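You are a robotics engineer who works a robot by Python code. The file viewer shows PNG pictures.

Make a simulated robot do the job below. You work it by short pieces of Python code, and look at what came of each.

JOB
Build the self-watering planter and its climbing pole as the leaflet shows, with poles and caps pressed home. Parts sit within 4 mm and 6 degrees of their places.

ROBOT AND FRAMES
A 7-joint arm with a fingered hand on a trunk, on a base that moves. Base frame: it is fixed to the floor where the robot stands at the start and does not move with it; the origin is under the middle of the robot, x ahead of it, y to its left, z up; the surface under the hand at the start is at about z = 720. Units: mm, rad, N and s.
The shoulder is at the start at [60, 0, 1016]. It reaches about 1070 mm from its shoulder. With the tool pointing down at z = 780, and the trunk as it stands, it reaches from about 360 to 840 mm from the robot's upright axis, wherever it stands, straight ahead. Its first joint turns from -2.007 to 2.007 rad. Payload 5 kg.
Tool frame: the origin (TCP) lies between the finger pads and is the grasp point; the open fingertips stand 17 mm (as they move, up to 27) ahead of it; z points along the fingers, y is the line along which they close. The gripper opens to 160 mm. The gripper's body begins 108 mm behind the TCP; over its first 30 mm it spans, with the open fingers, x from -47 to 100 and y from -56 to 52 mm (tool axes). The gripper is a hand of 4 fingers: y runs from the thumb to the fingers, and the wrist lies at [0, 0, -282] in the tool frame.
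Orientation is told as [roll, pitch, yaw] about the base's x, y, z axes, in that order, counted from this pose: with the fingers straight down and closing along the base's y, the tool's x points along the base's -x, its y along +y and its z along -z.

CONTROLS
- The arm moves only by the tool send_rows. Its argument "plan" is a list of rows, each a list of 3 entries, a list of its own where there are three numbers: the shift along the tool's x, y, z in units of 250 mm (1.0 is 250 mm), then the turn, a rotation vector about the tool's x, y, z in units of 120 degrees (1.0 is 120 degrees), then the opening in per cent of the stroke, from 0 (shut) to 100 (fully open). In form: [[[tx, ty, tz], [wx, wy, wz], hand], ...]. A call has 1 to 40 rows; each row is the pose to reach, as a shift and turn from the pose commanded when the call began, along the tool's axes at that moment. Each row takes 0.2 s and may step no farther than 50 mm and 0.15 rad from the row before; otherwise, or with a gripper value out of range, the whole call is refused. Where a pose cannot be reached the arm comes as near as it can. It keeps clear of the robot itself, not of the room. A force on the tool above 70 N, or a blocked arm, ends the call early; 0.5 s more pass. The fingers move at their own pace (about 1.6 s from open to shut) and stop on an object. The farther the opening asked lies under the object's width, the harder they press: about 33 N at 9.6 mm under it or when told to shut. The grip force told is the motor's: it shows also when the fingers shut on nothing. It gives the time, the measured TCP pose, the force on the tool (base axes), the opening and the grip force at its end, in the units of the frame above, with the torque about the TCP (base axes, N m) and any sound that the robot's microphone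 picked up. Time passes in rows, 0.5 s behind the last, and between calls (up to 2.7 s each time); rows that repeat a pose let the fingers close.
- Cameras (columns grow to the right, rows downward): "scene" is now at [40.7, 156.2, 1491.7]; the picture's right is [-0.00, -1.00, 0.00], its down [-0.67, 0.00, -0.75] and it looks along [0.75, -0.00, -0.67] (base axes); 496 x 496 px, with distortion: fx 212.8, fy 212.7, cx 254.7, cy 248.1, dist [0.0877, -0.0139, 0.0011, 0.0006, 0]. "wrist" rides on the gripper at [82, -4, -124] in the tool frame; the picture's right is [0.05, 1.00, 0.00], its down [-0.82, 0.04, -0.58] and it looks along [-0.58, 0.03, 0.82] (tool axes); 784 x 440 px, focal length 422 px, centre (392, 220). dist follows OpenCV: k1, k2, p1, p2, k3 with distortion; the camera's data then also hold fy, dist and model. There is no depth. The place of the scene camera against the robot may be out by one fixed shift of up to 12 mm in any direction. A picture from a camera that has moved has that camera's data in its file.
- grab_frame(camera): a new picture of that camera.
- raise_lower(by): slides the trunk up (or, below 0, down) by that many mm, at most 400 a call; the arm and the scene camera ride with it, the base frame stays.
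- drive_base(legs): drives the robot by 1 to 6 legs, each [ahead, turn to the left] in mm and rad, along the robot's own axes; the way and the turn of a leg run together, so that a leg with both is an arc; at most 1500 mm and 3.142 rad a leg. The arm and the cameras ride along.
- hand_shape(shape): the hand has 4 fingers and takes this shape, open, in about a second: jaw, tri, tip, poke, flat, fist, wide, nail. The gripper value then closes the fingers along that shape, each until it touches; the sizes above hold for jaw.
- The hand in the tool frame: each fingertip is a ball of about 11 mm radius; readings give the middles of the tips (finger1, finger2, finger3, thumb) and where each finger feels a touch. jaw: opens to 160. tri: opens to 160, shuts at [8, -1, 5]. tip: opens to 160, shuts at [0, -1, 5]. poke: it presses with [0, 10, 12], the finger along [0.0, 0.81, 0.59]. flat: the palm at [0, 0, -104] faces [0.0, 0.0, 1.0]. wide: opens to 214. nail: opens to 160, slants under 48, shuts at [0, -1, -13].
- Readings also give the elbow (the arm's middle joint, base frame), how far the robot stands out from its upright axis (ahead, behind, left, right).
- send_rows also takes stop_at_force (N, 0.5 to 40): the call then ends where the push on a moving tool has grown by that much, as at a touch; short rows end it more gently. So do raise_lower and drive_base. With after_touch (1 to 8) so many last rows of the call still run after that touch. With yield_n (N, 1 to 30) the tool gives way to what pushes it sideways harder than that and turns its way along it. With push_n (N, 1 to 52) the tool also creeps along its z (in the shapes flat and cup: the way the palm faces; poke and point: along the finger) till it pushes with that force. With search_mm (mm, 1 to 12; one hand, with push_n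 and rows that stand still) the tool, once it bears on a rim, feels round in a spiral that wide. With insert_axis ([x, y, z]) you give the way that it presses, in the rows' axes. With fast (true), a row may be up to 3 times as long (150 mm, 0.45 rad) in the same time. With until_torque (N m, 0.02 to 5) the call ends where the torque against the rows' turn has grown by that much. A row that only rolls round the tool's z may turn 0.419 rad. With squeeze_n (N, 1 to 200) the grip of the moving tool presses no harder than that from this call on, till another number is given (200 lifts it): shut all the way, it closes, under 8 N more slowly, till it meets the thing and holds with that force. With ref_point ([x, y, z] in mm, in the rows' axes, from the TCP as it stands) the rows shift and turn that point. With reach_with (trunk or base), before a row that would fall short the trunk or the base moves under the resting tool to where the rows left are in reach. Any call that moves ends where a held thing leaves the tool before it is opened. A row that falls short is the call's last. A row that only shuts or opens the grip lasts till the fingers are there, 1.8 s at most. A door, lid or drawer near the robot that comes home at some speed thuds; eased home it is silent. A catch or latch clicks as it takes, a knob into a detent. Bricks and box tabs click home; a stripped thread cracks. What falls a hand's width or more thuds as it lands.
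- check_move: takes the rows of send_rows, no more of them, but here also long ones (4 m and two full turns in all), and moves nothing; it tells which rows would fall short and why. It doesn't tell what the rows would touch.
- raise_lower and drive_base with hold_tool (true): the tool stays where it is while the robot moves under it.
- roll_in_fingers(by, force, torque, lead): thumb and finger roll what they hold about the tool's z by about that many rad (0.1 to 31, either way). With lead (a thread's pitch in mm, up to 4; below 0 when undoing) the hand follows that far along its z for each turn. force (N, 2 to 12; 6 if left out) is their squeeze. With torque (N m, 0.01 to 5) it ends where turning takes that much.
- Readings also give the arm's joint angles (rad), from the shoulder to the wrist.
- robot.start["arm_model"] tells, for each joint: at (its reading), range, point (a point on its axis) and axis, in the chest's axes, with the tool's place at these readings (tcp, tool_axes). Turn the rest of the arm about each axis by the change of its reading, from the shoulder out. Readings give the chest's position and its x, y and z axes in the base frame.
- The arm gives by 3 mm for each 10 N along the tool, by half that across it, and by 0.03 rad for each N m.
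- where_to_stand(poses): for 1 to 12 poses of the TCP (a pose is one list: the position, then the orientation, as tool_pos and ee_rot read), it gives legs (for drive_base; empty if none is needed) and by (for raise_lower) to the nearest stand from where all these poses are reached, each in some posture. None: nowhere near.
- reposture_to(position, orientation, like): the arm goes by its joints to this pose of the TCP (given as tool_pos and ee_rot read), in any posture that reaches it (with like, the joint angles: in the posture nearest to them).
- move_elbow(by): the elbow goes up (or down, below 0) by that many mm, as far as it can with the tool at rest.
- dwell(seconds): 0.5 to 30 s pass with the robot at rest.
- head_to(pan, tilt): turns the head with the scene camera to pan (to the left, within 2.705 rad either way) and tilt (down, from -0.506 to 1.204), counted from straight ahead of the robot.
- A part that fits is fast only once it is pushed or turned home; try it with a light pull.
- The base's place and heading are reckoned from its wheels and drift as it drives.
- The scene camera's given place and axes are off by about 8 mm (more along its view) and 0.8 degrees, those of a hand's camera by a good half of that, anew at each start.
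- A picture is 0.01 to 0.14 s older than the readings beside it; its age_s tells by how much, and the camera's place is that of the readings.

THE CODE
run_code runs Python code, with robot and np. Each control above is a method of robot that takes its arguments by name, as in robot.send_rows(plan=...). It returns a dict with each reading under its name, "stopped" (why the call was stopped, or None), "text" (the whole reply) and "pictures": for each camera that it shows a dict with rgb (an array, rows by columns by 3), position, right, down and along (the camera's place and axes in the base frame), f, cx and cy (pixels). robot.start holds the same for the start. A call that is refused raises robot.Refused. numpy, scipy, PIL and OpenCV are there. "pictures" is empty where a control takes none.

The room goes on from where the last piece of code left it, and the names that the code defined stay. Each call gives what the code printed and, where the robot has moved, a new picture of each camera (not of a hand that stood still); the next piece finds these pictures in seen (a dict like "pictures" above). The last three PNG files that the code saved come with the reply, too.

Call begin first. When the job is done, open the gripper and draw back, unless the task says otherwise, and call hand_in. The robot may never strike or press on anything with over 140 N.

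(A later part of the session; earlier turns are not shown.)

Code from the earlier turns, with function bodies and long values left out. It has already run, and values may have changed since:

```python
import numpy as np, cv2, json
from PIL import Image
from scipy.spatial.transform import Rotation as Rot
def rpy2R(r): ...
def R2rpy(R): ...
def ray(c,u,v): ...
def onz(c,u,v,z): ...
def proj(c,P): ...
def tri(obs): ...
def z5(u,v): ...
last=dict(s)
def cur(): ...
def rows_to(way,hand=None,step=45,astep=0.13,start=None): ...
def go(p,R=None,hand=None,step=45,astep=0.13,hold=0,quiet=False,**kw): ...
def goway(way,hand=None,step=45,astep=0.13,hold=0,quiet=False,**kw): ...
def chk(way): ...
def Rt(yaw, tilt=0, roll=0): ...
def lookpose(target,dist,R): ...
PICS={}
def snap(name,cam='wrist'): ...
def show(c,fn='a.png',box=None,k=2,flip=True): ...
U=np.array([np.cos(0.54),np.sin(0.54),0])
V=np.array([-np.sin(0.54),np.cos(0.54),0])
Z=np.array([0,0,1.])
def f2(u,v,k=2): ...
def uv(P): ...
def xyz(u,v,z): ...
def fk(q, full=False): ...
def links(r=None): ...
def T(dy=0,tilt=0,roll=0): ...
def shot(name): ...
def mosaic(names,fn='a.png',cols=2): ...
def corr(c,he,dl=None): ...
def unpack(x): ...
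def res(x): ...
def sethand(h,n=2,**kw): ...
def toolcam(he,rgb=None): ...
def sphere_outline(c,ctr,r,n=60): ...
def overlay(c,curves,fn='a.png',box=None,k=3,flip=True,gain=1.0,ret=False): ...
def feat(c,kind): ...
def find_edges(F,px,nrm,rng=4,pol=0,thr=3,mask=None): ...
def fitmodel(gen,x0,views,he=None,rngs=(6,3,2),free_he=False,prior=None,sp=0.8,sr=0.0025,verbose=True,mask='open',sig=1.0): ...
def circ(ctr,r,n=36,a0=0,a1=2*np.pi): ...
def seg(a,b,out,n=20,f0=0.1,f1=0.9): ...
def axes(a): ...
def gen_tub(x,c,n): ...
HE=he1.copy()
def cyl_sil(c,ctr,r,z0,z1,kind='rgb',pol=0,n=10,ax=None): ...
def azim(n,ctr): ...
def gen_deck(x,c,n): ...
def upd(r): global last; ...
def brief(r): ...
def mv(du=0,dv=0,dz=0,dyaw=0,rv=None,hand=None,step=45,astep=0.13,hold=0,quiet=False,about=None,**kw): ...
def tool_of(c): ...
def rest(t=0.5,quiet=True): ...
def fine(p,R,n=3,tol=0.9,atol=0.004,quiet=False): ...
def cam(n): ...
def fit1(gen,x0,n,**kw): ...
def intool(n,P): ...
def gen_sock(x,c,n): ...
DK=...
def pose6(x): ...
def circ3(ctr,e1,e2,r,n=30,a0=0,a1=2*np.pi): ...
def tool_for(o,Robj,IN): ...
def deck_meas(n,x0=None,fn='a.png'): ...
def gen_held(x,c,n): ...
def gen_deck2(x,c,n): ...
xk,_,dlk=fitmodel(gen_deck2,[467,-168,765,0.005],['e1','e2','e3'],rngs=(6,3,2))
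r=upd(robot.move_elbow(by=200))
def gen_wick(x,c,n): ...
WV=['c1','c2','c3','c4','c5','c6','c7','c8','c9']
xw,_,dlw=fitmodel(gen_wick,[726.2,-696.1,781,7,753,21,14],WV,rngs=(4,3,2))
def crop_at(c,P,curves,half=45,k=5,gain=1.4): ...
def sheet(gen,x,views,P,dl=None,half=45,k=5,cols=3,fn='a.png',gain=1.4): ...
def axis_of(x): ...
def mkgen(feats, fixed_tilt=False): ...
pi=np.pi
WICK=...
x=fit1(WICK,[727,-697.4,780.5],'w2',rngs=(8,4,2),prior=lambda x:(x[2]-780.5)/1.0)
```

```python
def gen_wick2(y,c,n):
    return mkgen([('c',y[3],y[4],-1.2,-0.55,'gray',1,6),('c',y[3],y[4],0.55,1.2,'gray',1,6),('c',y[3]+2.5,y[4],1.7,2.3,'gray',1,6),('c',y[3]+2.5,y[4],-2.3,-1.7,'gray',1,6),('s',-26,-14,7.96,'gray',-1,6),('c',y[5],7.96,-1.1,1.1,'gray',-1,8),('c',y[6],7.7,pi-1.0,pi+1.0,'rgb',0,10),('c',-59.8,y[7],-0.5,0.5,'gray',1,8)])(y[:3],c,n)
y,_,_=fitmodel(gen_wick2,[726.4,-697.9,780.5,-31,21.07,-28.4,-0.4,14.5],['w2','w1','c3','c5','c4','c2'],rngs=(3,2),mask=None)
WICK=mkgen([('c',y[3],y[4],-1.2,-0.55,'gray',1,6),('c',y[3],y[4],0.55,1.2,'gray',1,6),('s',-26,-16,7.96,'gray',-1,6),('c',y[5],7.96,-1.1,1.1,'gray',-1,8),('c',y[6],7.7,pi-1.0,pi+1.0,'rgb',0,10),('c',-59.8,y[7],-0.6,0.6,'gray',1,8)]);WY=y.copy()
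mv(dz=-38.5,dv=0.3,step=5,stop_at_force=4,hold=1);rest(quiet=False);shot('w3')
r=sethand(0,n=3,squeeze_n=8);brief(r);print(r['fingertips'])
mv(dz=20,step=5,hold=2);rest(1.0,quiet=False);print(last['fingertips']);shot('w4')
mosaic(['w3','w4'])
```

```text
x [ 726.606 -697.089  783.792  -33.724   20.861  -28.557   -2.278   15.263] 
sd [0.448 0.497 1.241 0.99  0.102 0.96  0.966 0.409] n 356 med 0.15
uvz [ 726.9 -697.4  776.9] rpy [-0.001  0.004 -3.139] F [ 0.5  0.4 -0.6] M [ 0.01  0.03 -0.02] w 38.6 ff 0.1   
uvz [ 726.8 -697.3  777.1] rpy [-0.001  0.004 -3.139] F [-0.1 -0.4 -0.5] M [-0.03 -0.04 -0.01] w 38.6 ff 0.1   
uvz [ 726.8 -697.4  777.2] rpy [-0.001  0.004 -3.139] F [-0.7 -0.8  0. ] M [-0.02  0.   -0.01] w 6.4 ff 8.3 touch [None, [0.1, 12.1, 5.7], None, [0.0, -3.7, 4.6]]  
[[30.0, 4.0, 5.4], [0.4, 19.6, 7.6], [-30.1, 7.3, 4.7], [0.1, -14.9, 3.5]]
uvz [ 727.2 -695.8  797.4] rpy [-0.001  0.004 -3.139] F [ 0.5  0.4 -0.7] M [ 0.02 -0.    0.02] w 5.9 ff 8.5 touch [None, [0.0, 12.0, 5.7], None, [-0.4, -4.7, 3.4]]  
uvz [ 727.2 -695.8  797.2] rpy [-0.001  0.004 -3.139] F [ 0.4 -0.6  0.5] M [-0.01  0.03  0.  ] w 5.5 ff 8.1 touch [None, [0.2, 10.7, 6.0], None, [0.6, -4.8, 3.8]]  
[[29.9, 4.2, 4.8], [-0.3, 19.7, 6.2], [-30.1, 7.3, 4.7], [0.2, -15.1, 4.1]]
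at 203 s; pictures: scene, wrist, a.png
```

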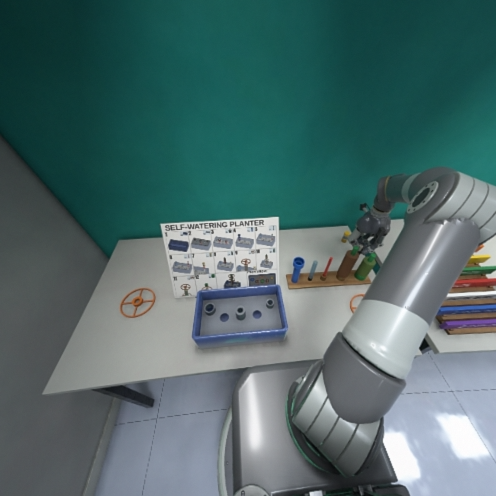

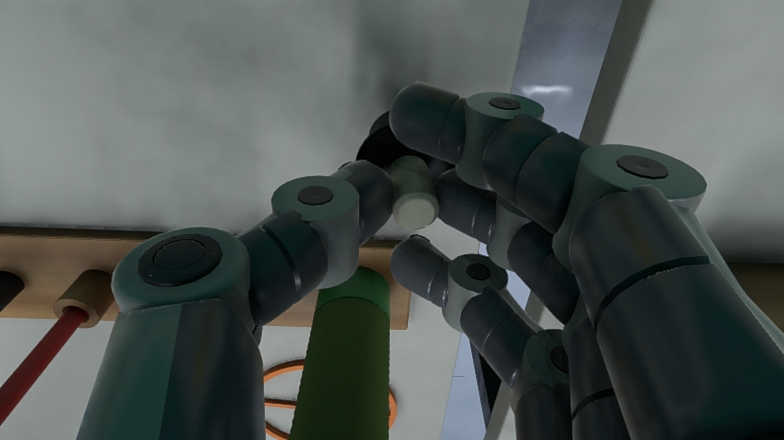

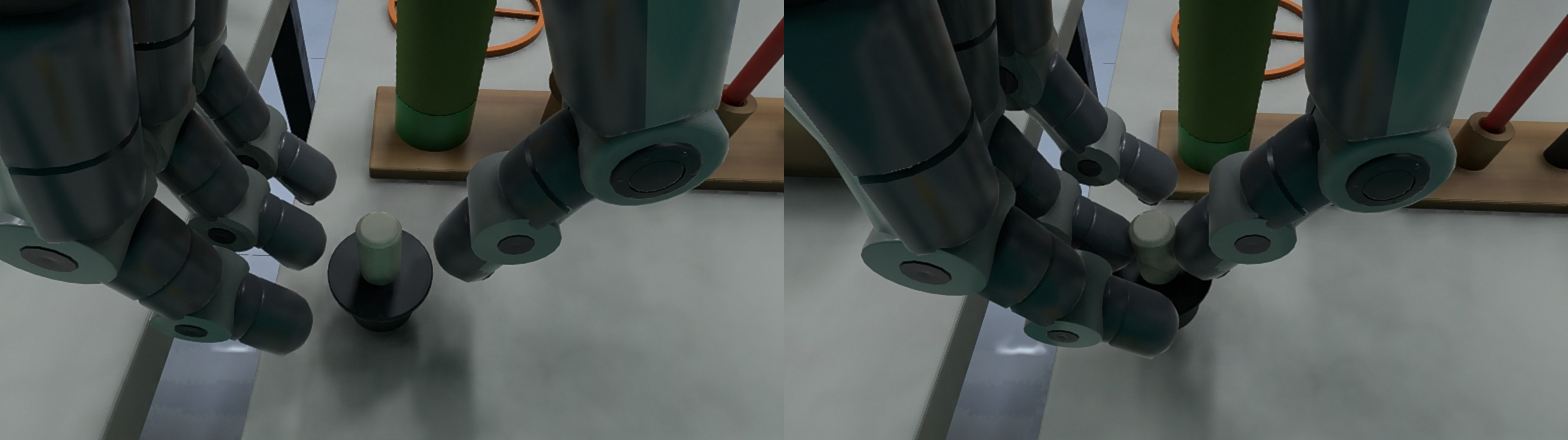

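```python
def gen_wick3(y,c,n):
    return mkgen([('c',y[3],y[4],-1.2,-0.55,'gray',1,6),('c',y[3],y[4],0.55,1.2,'gray',1,6),('c',y[5],y[4],1.7,2.5,'gray',1,6),('c',y[5],y[4],-2.5,-1.7,'gray',1,6),('s',-24,-14,7.96,'gray',-1,6),('c',y[5],7.96,-1.1,1.1,'gray',-1,8),('c',y[6],7.7,pi-1.0,pi+1.0,'rgb',0,10),('c',-60,y[7],-0.5,0.5,'gray',1,8)])(y[:3],c,n)
y,_,dl=fitmodel(gen_wick3,[726.6,-697.3,780.5,-30,21,-26,0.5,14.5],['w3','w2','w1','c3','c5','c4','c2'],rngs=(3,2,2),mask=None,prior=lambda y:(y[2]-780.5)/0.05)
WY=y.copy()
WICKH=mkgen([('c',y[3],y[4],0.55,1.25,'gray',1,12),('c',y[5],7.96,-0.5,0.7,'gray',-1,8),('c',y[6],7.7,pi-1.2,pi+1.2,'rgb',0,14),('s',-24,-18,7.96,'gray',-1,4,(1,)),('c',-60,y[7],0.7,1.2,'gray',1,8)])
def held_fit(gen,n,IN0,rngs=(8,4,2),sx=1.5,sz=1.5,st=0.08):
    pt,Rl=tool_of(PICS[n]);o=pt+Rl@IN0[0];a=Rl@IN0[1]
    x0=[*uv(o),(a@U)/a[2],(a@V)/a[2]]
    def prior(x):
        d=Rl.T@(xyz(*x[:3])-o);return np.r_[d[0]/sx,d[2]/sz,(x[3]-x0[3])/st,(x[4]-x0[4])/st]
    x=fit1(gen,x0,n,rngs=rngs,prior=prior)
    IN=(Rl.T@(xyz(*x[:3])-pt),Rl.T@axis_of(x));print('in tool',IN)
    return x,IN
x,WIN=held_fit(WICKH,'w4',(np.array([0,3.3,-3.5]),np.array([0,0.03,-1.])),sx=0.7,sz=0.7)
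ims=[crop_at(corr(PICS['w3'],HE,dl['w3']),xyz(*y[:3])-Z*25,[g[0] for g in gen_wick3(y,corr(PICS['w3'],HE,dl['w3']),'w3')],75,5,2.2),crop_at(cam('w4'),xyz(*x[:3])-Z*25,[g[0] for g in WICKH(x,cam('w4'),'w4')],75,5,2.6)]
Image.fromarray(np.hstack(ims)).save('a.png')
```

```text
x [ 726.718 -697.593  780.504  -33.667   20.307  -26.822    0.19    14.457] 
sd [0.408 0.411 0.05  0.91  0.154 0.733 0.599 0.333] n 402 med 0.25
x [ 726.431 -700.064  799.412   -0.003   -0.081] 
sd [0.441 0.228 0.526 0.015 0.007] n 42 med 0.14
in tool (array([-0.143,  4.619, -3.79 ]), array([ 0.   ,  0.082, -0.997]))
at 203 s; pictures: a.png
```

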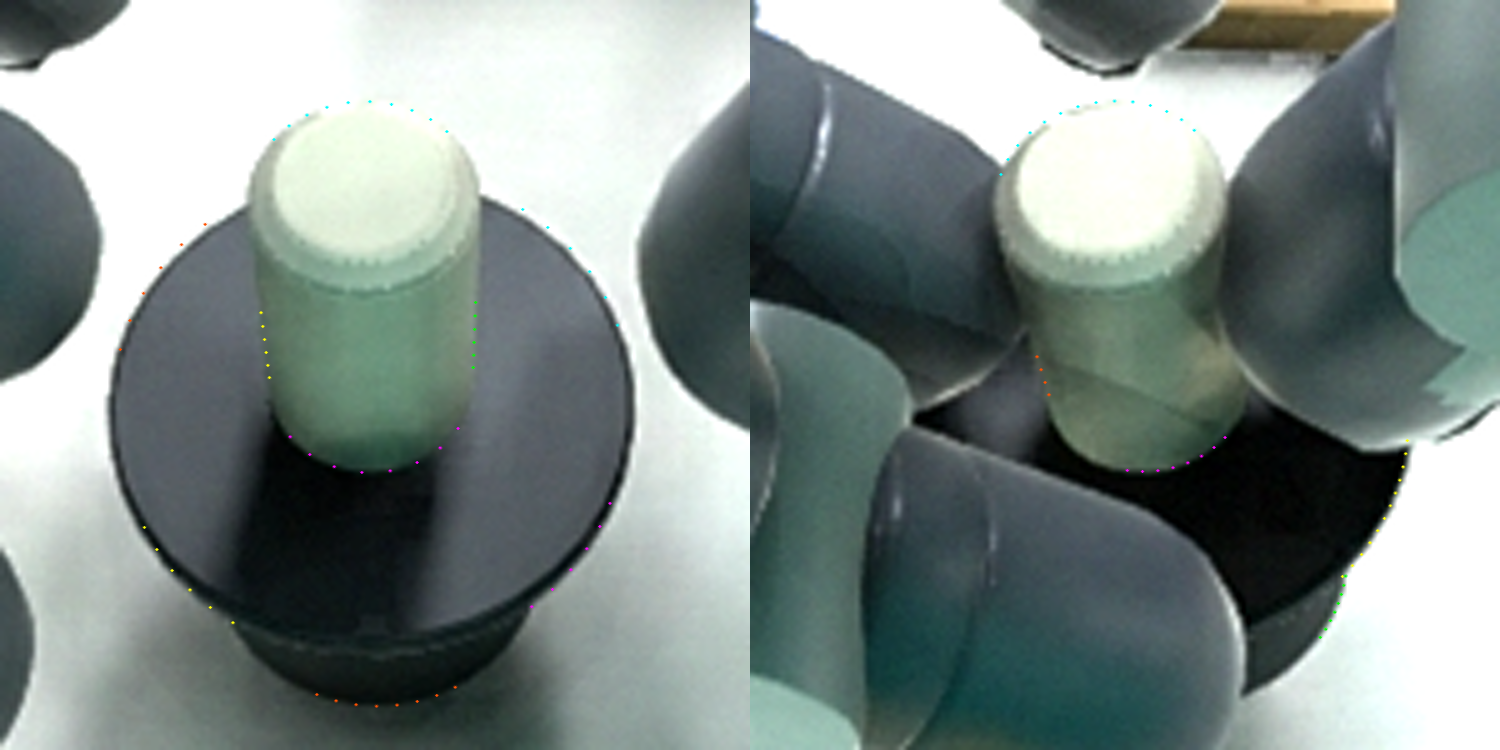

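```python
def place_pose(o,yaw,IN):
    R=T(yaw);a=R@IN[1];w=np.cross(a,Z);sn=np.linalg.norm(w)
    if sn>1e-9: R=Rot.from_rotvec(w/sn*np.arcsin(sn)).as_matrix()@R
    return o-R@IN[0],R
def deckpt(a,b,z=0,xk_=None):
    k=xk if xk_ is None else xk_;e1,e2=axes(k[3]);return xyz(*k[:3])+e1*a+e2*b+Z*z
HR=deckpt(0,-58.09);HL=deckpt(0,58.09);print(uv(HR),uv(HL))
go(xyz(740,-696,1000),T(-pi),step=30)
go(xyz(620,-480,1020),T(-0.9),step=30);print(last['joint angles'],links())
pW,RW=place_pose(HR+Z*140,pi/2+0.26,WIN)
chk([(xyz(520,-300,1000),T(0.6)),(pW,RW),(pW-Z*110,RW)])
```

```text
[ 468.22  -226.804  764.587] [ 467.019 -110.631  764.587]
uvz [ 738.8 -693.6 1001.3] rpy [ 0.    -0.003  3.14 ] F [ 0.4 -0.6  0.2] M [-0.03  0.03  0.01] w 5.5 ff 8.2 touch [None, [-0.2, 10.7, 5.8], None, [-0.2, -4.6, 3.5]]  
uvz [ 622.1 -481.1 1015.2] rpy [ 0.003 -0.005 -0.902] F [ 0.3 -0.2 -1.3] M [-0.01 -0.   -0.01] w 5.1 ff 8.1 touch [None, [-0.3, 11.3, 5.4], None, [-0.2, -5.2, 4.4]]  
[1.08, 0.173, 0.824, 1.812, -0.552, 1.435, -1.276] [array([ 175.564, -335.172, 1019.1  ]), array([ 246.508, -402.14 , 1395.583]), array([ 620.426, -481.182, 1295.172]), array([ 620.965, -482.642, 1013.476])]
every row is in reach
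fingertips at the last pose, as now bent (base frame): [[539.0, 23.0, 787.0], [507.0, 33.0, 788.0], [495.0, 63.0, 788.0], [531.0, 57.0, 787.0]]
at 209 s; pictures: scene, wrist
```

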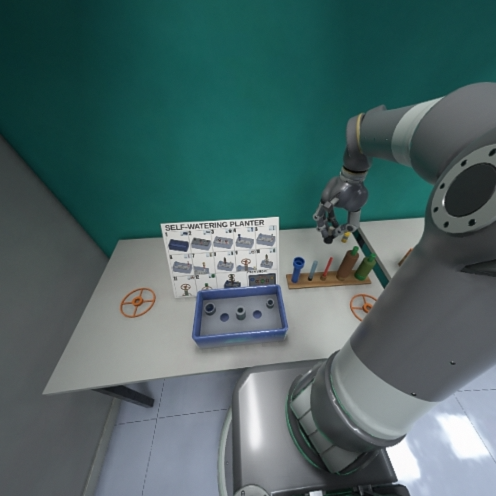

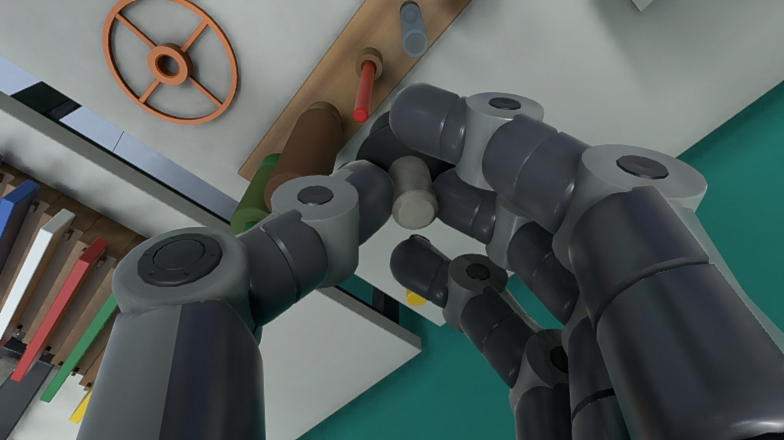

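```python
goway([(xyz(520,-300,1000),T(0.6)),(pW+Z*40,RW)],step=30);print(last['joint angles'],links())
go(pW,RW,step=20);fine(pW,RW);print(last['joint angles'],links());shot('w5');show(PICS['w5'])
```

```text
uvz [ 475.2 -225.   942. ] rpy [ 0.092 -0.001  1.833] F [-0.3  0.2 -0.1] M [-0.01  0.01 -0.01] w 5.0 ff 8.1 touch [None, [0.1, 10.2, 5.5], None, [-0.5, -4.3, 4.3]]  
[1.161, 0.826, 1.932, 2.281, -1.21, 1.648, -2.735] [array([ 175.581, -334.949, 1018.894]), array([ 324.23 , -569.277, 1291.358]), array([ 497.4  , -220.908, 1222.096]), array([ 472.745, -227.083,  941.545])]
uvz [ 468.5 -228.5  901.1] rpy [0.081 0.    1.833] F [ 0.3 -0.7 -0.2] M [-0.04 -0.02  0.  ] w 5.0 ff 7.8 touch [None, [0.4, 10.6, 5.7], None, [0.6, -4.9, 3.7]]  
uvz [ 473.3 -228.2  900.4] rpy [0.081 0.    1.831] F [-0.5  0.2 -0.2] M [-0.01  0.05 -0.02] w 5.0 ff 8.1 touch [None, [1.1, 11.5, 6.5], None, [-0.2, -5.0, 4.4]]  
[1.124, 0.846, 1.841, 2.346, -1.248, 1.536, -2.648] [array([ 175.53 , -335.035, 1018.894]), array([ 337.182, -570.062, 1283.218]), array([ 494.343, -222.153, 1181.215]), array([ 472.528, -228.264,  900.428])]
at 220 s; pictures: scene, wrist, a.png
```

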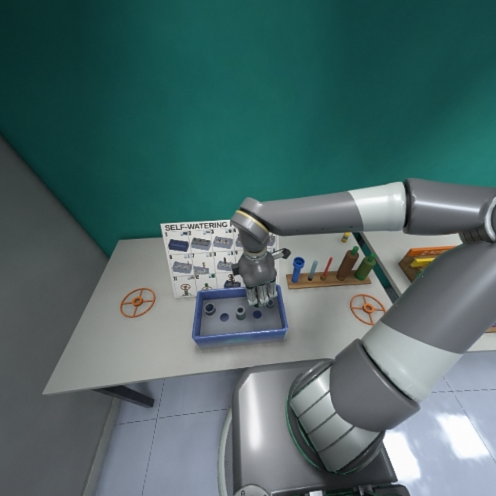

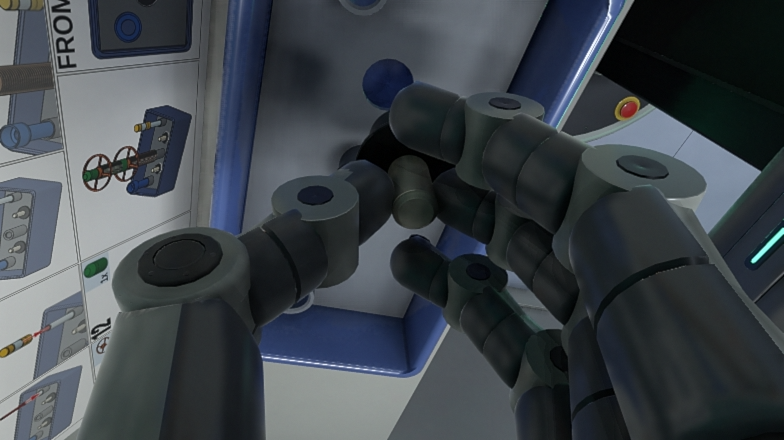

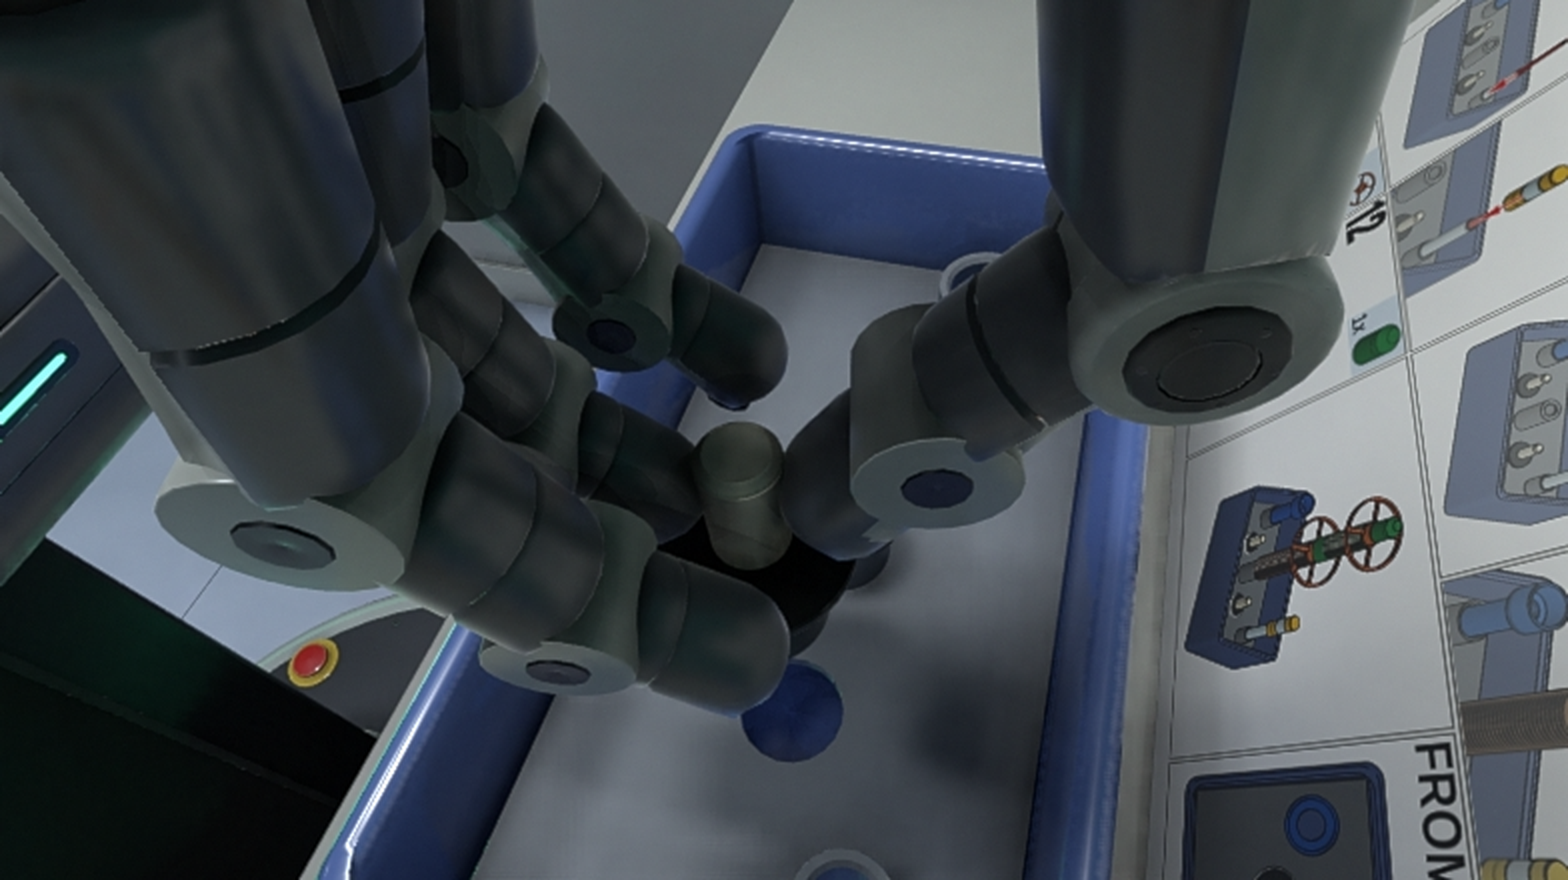

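```python
def gen_hole(x,c,n):
    o=xyz(*x[:3]);az=azim(n,o);return [(*circ(o,15.5,24,az-0.6,az+1.7),'rgb',0)]
def align_report(n,tgt,bot,ax):
    # offset of the target from the held part's axis, at the target's height
    q=bot+ax*(tgt[2]-bot[2])/ax[2];d=uv(tgt-q);print('target-axis',d[:2],'target-bottom',uv(tgt-bot),'lean',uv(ax)[:2]);return uv(tgt-bot)
xh=fit1(gen_hole,uv(HR),'w5',rngs=(6,3,2),prior=lambda x:(x[2]-764.6)/0.5)
x,WIN=held_fit(WICKH,'w5',WIN,sx=0.5,sz=0.5,st=0.02);align_report('w5',xyz(*xh),xyz(*x[:3])-60*axis_of(x),axis_of(x))
pW,RW=place_pose(HR+Z*85,pi/2+0.26,WIN);go(pW,RW,step=10,stop_at_force=3,hold=1);fine(pW,RW);shot('w6')
xh=fit1(gen_hole,uv(HR),'w6',rngs=(6,3,2),prior=lambda x:(x[2]-764.6)/0.5)
x,WIN=held_fit(WICKH,'w6',WIN,sx=0.5,sz=0.5,st=0.02);d=align_report('w6',xyz(*xh),xyz(*x[:3])-60*axis_of(x),axis_of(x))
Image.fromarray(crop_at(cam('w6'),xyz(*x[:3])-Z*45,[g[0] for g in WICKH(x,cam('w6'),'w6')+gen_hole(xh,cam('w6'),'w6')],110,4,2.8)).save('a.png')
```

```text
x [ 468.627 -227.456  764.608] 
sd [0.197 0.245 0.499] n 24 med 0.14
x [ 469.049 -227.715  905.531    0.009    0.005] 
sd [0.213 0.29  0.38  0.005 0.01 ] n 46 med 0.11
in tool (array([-0.011,  4.317, -3.708]), array([-0.002,  0.07 , -0.998]))
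target-axis [0.88 0.93] target-bottom [  0.132   0.545 -80.927] lean [0.009 0.005]
uvz [ 471.  -224.3  845.8] rpy [0.074 0.003 1.829] F [0.2 0.1 0.6] M [0.01 0.   0.01] w 5.0 ff 8.2 touch [None, [0.2, 11.4, 6.3], None, [-0.4, -5.0, 4.5]]  
uvz [ 472.7 -226.1  845.5] rpy [ 0.071 -0.005  1.831] F [0.2 0.3 0.6] M [ 0.02 -0.02  0.04] w 5.0 ff 7.9 touch [None, [-0.6, 11.3, 6.9], None, [0.7, -5.1, 3.6]]  
x [ 470.532 -229.145  764.61 ] 
sd [0.187 0.259 0.499] n 24 med 0.09
x [ 470.032 -227.853  849.404    0.003   -0.001] 
sd [0.214 0.29  0.381 0.005 0.011] n 46 med 0.15
in tool (array([-0.019,  4.253, -3.743]), array([-0.003,  0.067, -0.998]))
target-axis [ 0.759 -1.375] target-bottom [  0.683  -1.351 -24.794] lean [ 0.003 -0.001]
at 227 s; pictures: scene, wrist, a.png
```

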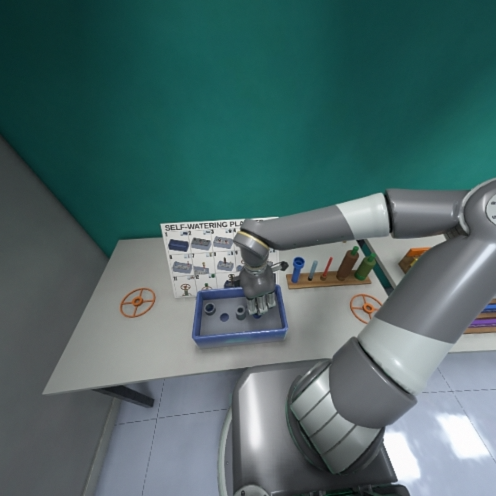

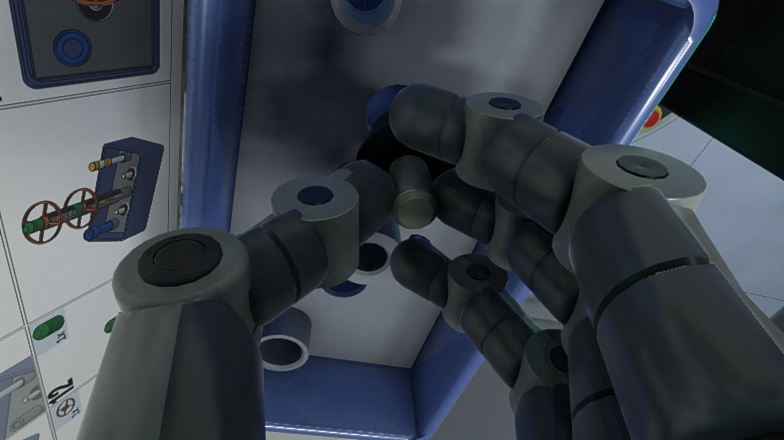

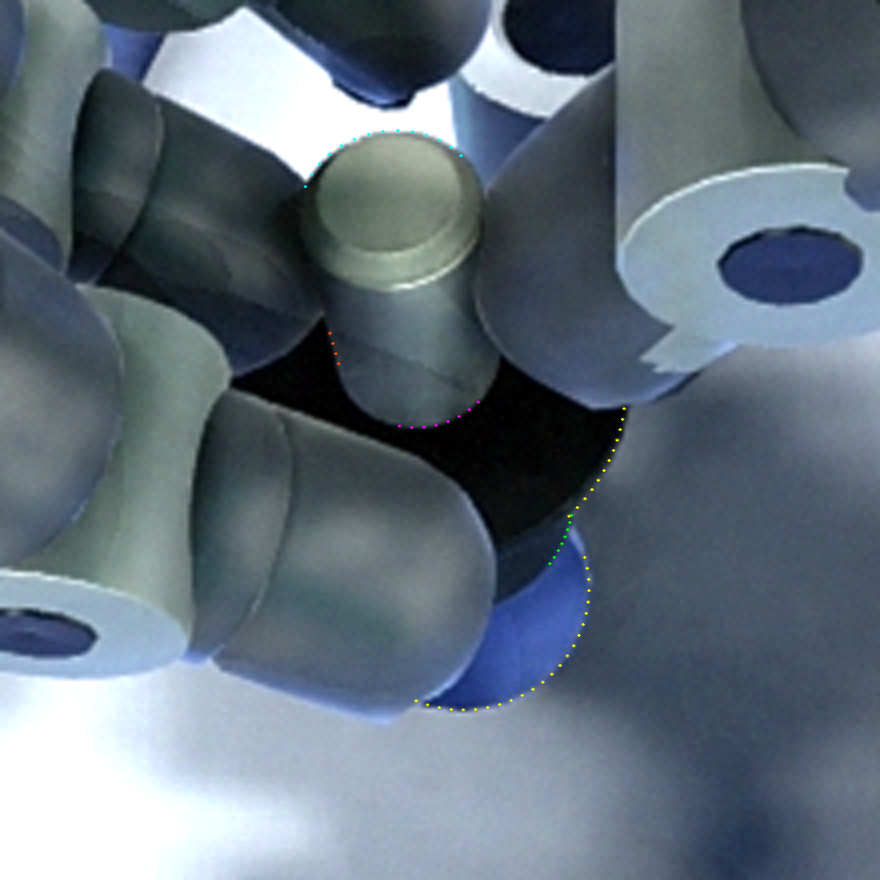

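```python
def gen_hole(x,c,n):
    o=xyz(*x[:3]);az=azim(n,o);return [(*circ(o,15.5,16,az+0.25,az+1.2),'rgb',0)]
mv(du=0.7,dv=-1.2,dz=-19,step=4,stop_at_force=2.5,hold=1);rest();shot('w7')
xh=fit1(gen_hole,uv(HR),'w7',rngs=(5,3,2),prior=lambda x:np.r_[(x[2]-764.6)/0.5,(x[:2]-uv(HR)[:2])/1.5])
x,WIN=held_fit(WICKH,'w7',WIN,sx=0.5,sz=0.5,st=0.02);d=align_report('w7',xyz(*xh),xyz(*x[:3])-60*axis_of(x),axis_of(x))
Image.fromarray(crop_at(cam('w7'),xyz(*x[:3])-Z*45,[g[0] for g in WICKH(x,cam('w7'),'w7')+gen_hole(xh,cam('w7'),'w7')],110,4,2.8)).save('a.png')
```

```text
uvz [ 472.6 -226.1  827.2] rpy [ 0.071 -0.005  1.833] F [ 0.2 -0.  -0.9] M [-0.   -0.04  0.01] w 5.0 ff 8.3 touch [None, [0.2, 11.5, 5.4], None, [-0.7, -5.6, 4.6]]  
x [ 468.494 -226.898  764.592] 
sd [0.213 0.434 0.496] n 16 med 0.07
x [ 468.043 -227.041  831.437    0.004   -0.003] 
sd [0.218 0.293 0.384 0.005 0.011] n 44 med 0.16
in tool (array([-0.02 ,  4.237, -3.755]), array([-0.003,  0.069, -0.998]))
target-axis [ 0.71  -0.089] target-bottom [ 0.684 -0.065 -6.846] lean [ 0.004 -0.003]
at 229 s; pictures: scene, wrist, a.png
```

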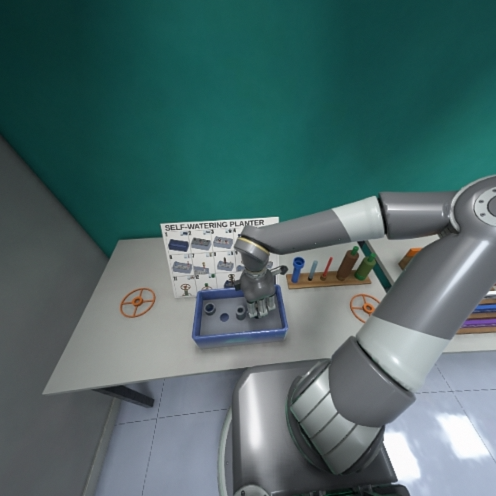

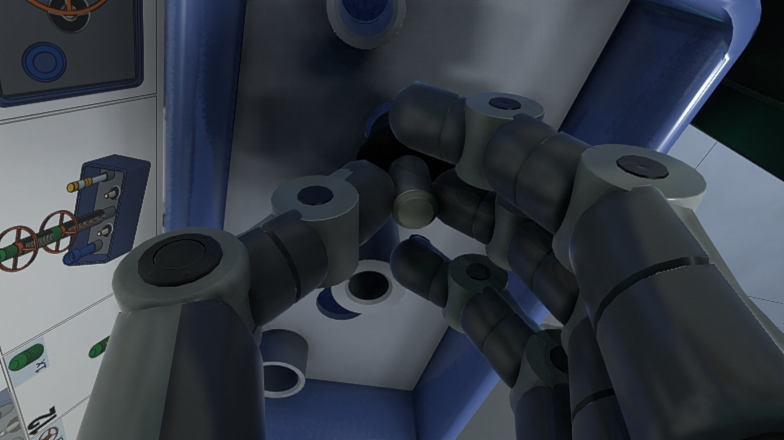

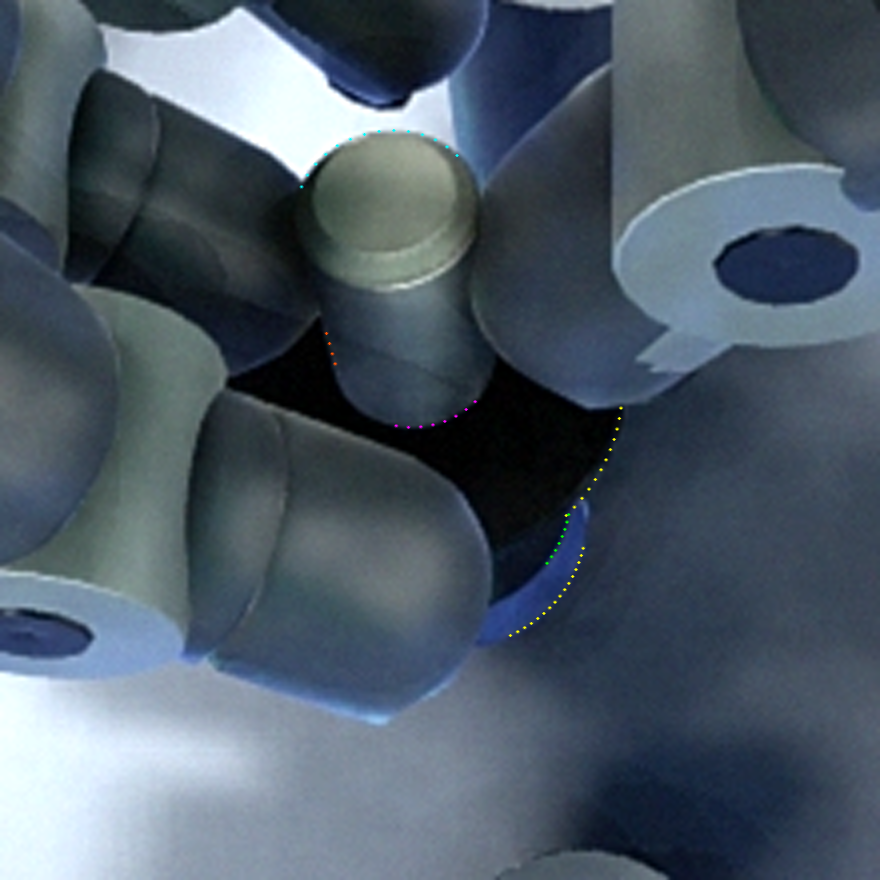

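```python
mv(du=0.6,dz=-3,step=2,hold=1,quiet=True)
mv(dz=-38,step=1.5,stop_at_force=2.5);rest(quiet=False);shot('w8');print(last['fingertips'])
show(PICS['w8'],box=(200,40,600,340),k=3)
```

```text
uvz [ 473.7 -227.6  792.7] rpy [ 0.071 -0.005  1.831] F [-0.5 -0.4 -0.5] M [ 0.01 -0.01 -0.03] w 5.0 ff 8.6 touch [None, [0.0, 11.2, 6.0], None, [0.2, -4.8, 4.5]]  STOP stopped in row 24: the force on the tool changed by as much as was asked; the commanded pose now lies on the r
uvz [ 473.7 -227.6  792.7] rpy [ 0.071 -0.005  1.831] F [0.6 0.4 0.5] M [-0.    0.04  0.01] w 5.0 ff 8.2 touch [None, [0.8, 10.9, 6.2], None, [0.5, -4.9, 4.0]]  
[[29.9, 4.2, 4.8], [-0.2, 19.1, 6.2], [-29.8, 6.5, 4.9], [-0.6, -16.6, 3.6]]
at 235 s; pictures: scene, wrist, a.png
```

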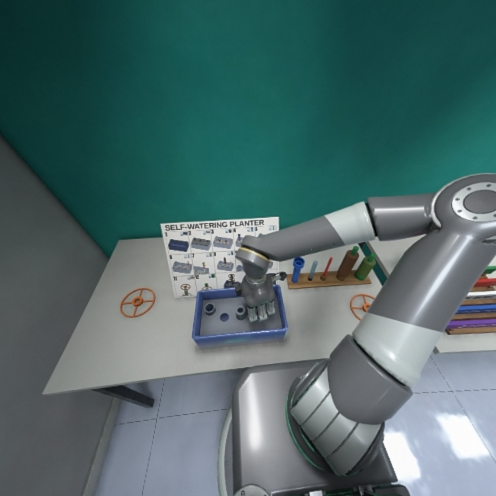

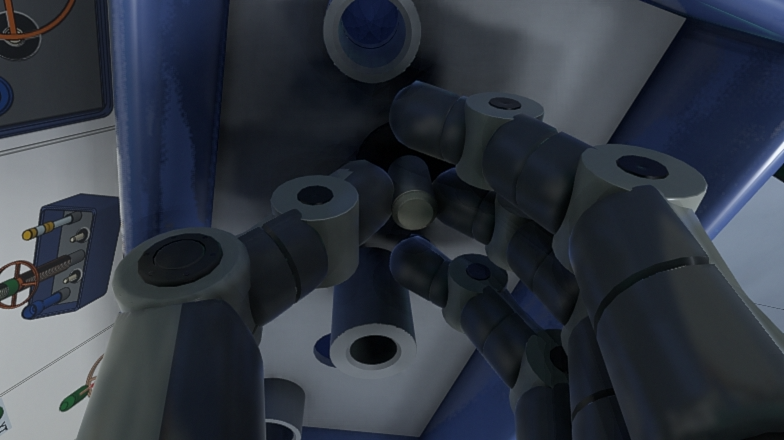

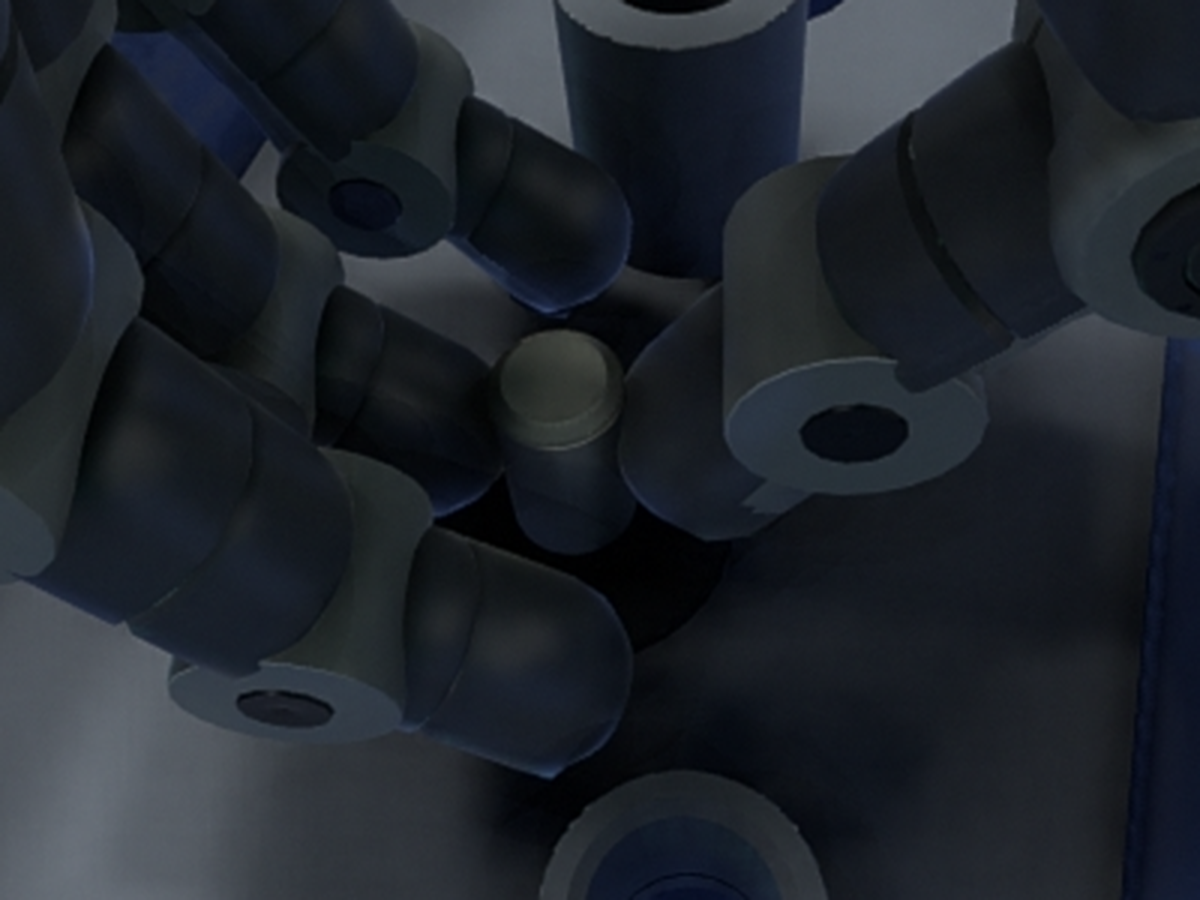

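```python
mv(du=-2.5,dv=-0.5,hand=16,hold=4);print(last['fingertips'])
mv(dz=70,step=8,stop_at_force=4)
go(xyz(467,-215,930),T(pi/2),hand=100,hold=2);rest();shot('w9');show(PICS['w9']);print(last['joint angles'])
```

```text
uvz [ 472.8 -227.5  791.4] rpy [ 0.071 -0.005  1.831] F [-0.9  0.2  0.1] M [-0.03 -0.02  0.02] w 25.3 ff 0.0   
[[30.3, 23.3, 7.0], [0.5, 24.4, 5.1], [-30.1, 23.5, 5.5], [0.4, -25.5, 3.7]]
uvz [ 471.1 -226.3  863. ] rpy [ 0.069 -0.005  1.831] F [ 0.3 -0.1  0.7] M [-0.01 -0.    0.04] w 25.9 ff 0.0   
uvz [ 468.1 -216.3  927.2] rpy [0.002 0.003 1.573] F [-0.3  0.5  0.6] M [-0.02  0.05 -0.02] w 158.3 ff 0.0   
[1.206, 0.785, 1.972, 2.365, -1.185, 1.494, -2.367]
at 242 s; pictures: scene, wrist, a.png
```

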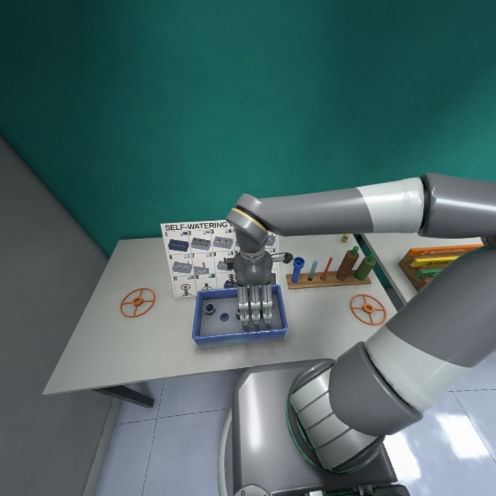

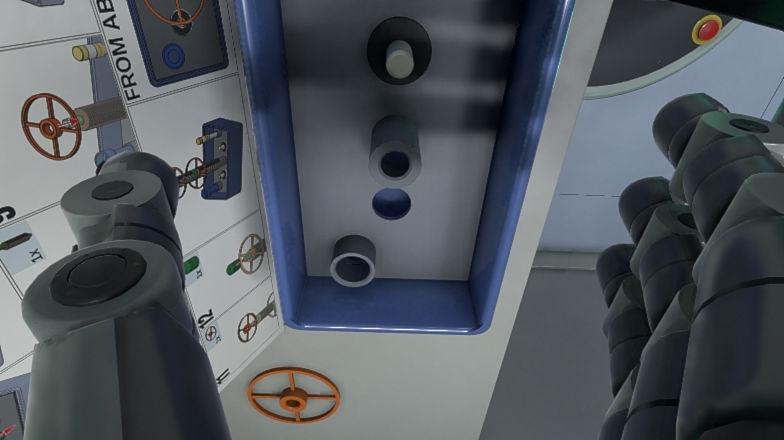

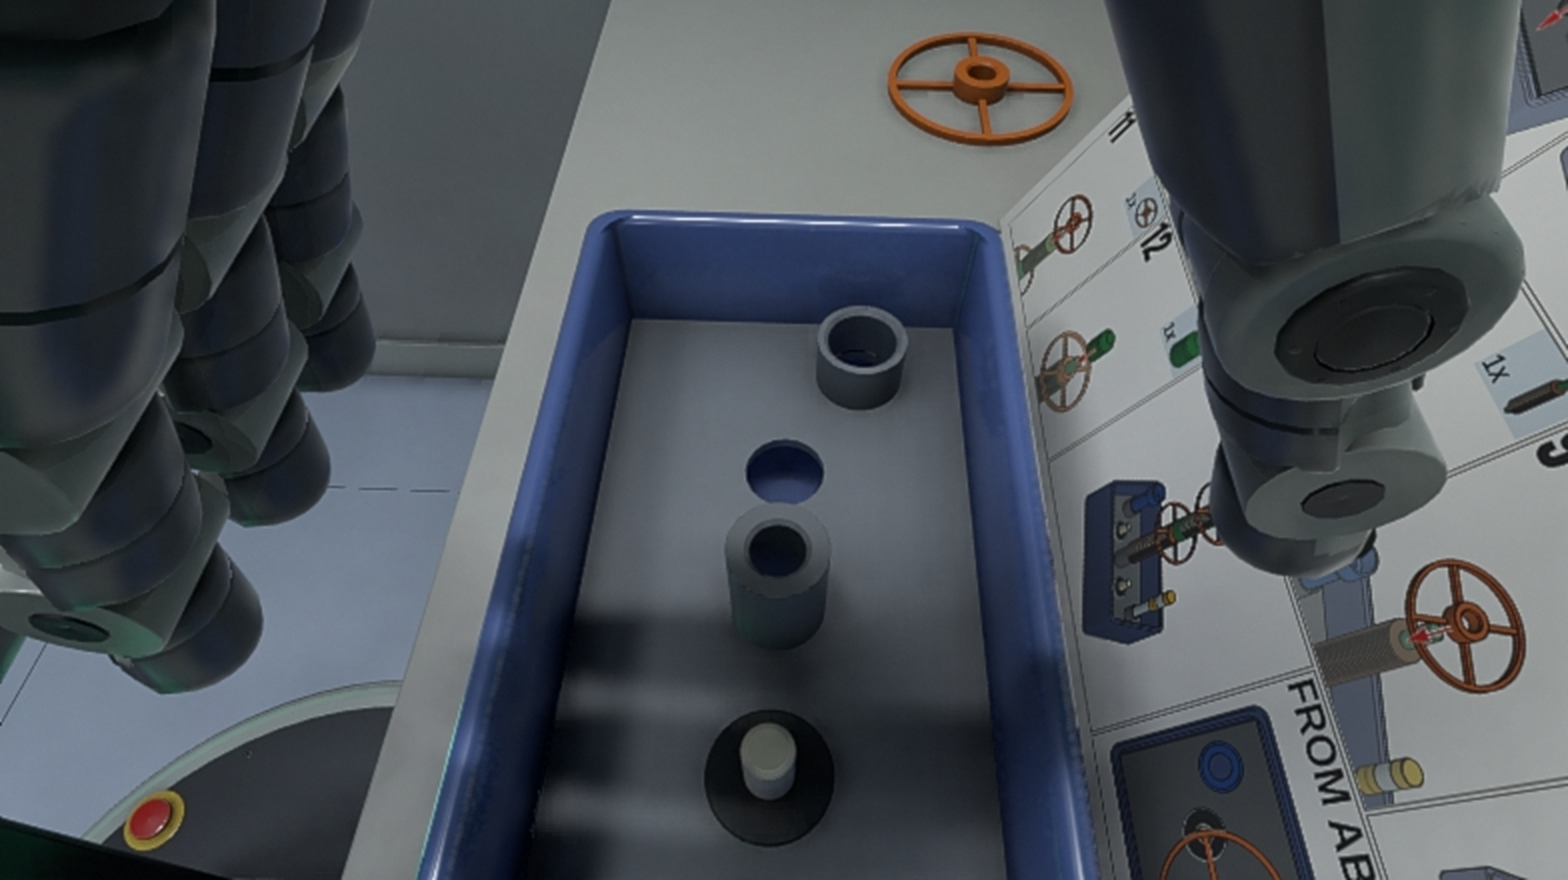

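```python
print('wall foot c4',uv(onz(cam('c4'),783-(1400-784),439-(768-440),0)),'c3',uv(onz(cam('c3'),783-700,439-(768-440),0)))
print('table back edge',uv(onz(cam('c4'),783-(1200-784),439-(560-440),720.5)),uv(onz(cam('c10'),783-(1310-784),439-(1050-880),720.5)))
go(xyz(520,-260,1080),T(0.0))
go(xyz(640,-250,1130),T(-pi/2),hand=40)
brief(upd(robot.raise_lower(by=90)))
r=upd(robot.move_elbow(by=200));print(links(),r['joint angles'])
go(xyz(815,40,1080),T(-pi/2),hold=2);rest();shot('g1');print(links(),last['joint angles'],last['stands out'])
show(PICS['g1'])
```

```text
wall foot c4 [  934.656 -1132.693     0.   ] c3 [  950.835 -1281.53      0.   ]
table back edge [ 935.316 -538.668  720.5  ] [ 935.886 -386.759  720.5  ]
uvz [ 516.1 -261.8 1080.5] rpy [ 0.002 -0.005 -0.003] F [ 0.1  0.5 -0.5] M [-0.    0.01  0.01] w 159.4 ff 0.2   
uvz [ 642.7 -247.7 1130. ] rpy [-0.004 -0.003 -1.57 ] F [-0.4 -0.8 -0.5] M [-0.02  0.01  0.04] w 64.1 ff 0.2   
uvz [ 641.3 -247.3 1220.3] rpy [-0.004 -0.001 -1.569] F [-0.7  0.1  0.1] M [-0.01 -0.01  0.  ] w 64.1 ff 0.0   
[array([ 175.703, -333.968, 1109.494]), array([ 267.996, -370.115, 1485.557]), array([ 643.307, -247.65 , 1502.743]), array([ 641.916, -247.589, 1221.047])] [0.75, 0.192, 1.059, 1.532, -0.747, 1.84, -0.251]
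uvz [ 815.3   38.7 1079.5] rpy [ 0.     0.    -1.571] F [-0.5 -0.3  0.2] M [ 0.04 -0.01  0.  ] w 63.9 ff 0.0   
[array([ 175.768, -333.649, 1109.794]), array([ 494.044, -169.078, 1261.041]), array([ 813.553,   40.474, 1361.823]), array([ 813.805,   39.962, 1080.124])] [-0.389, 1.089, 0.648, 0.374, -1.335, 2.171, -0.126] [791.0, 302.0, 466.0, 345.0]
at 254 s; pictures: scene, wrist, a.png
```

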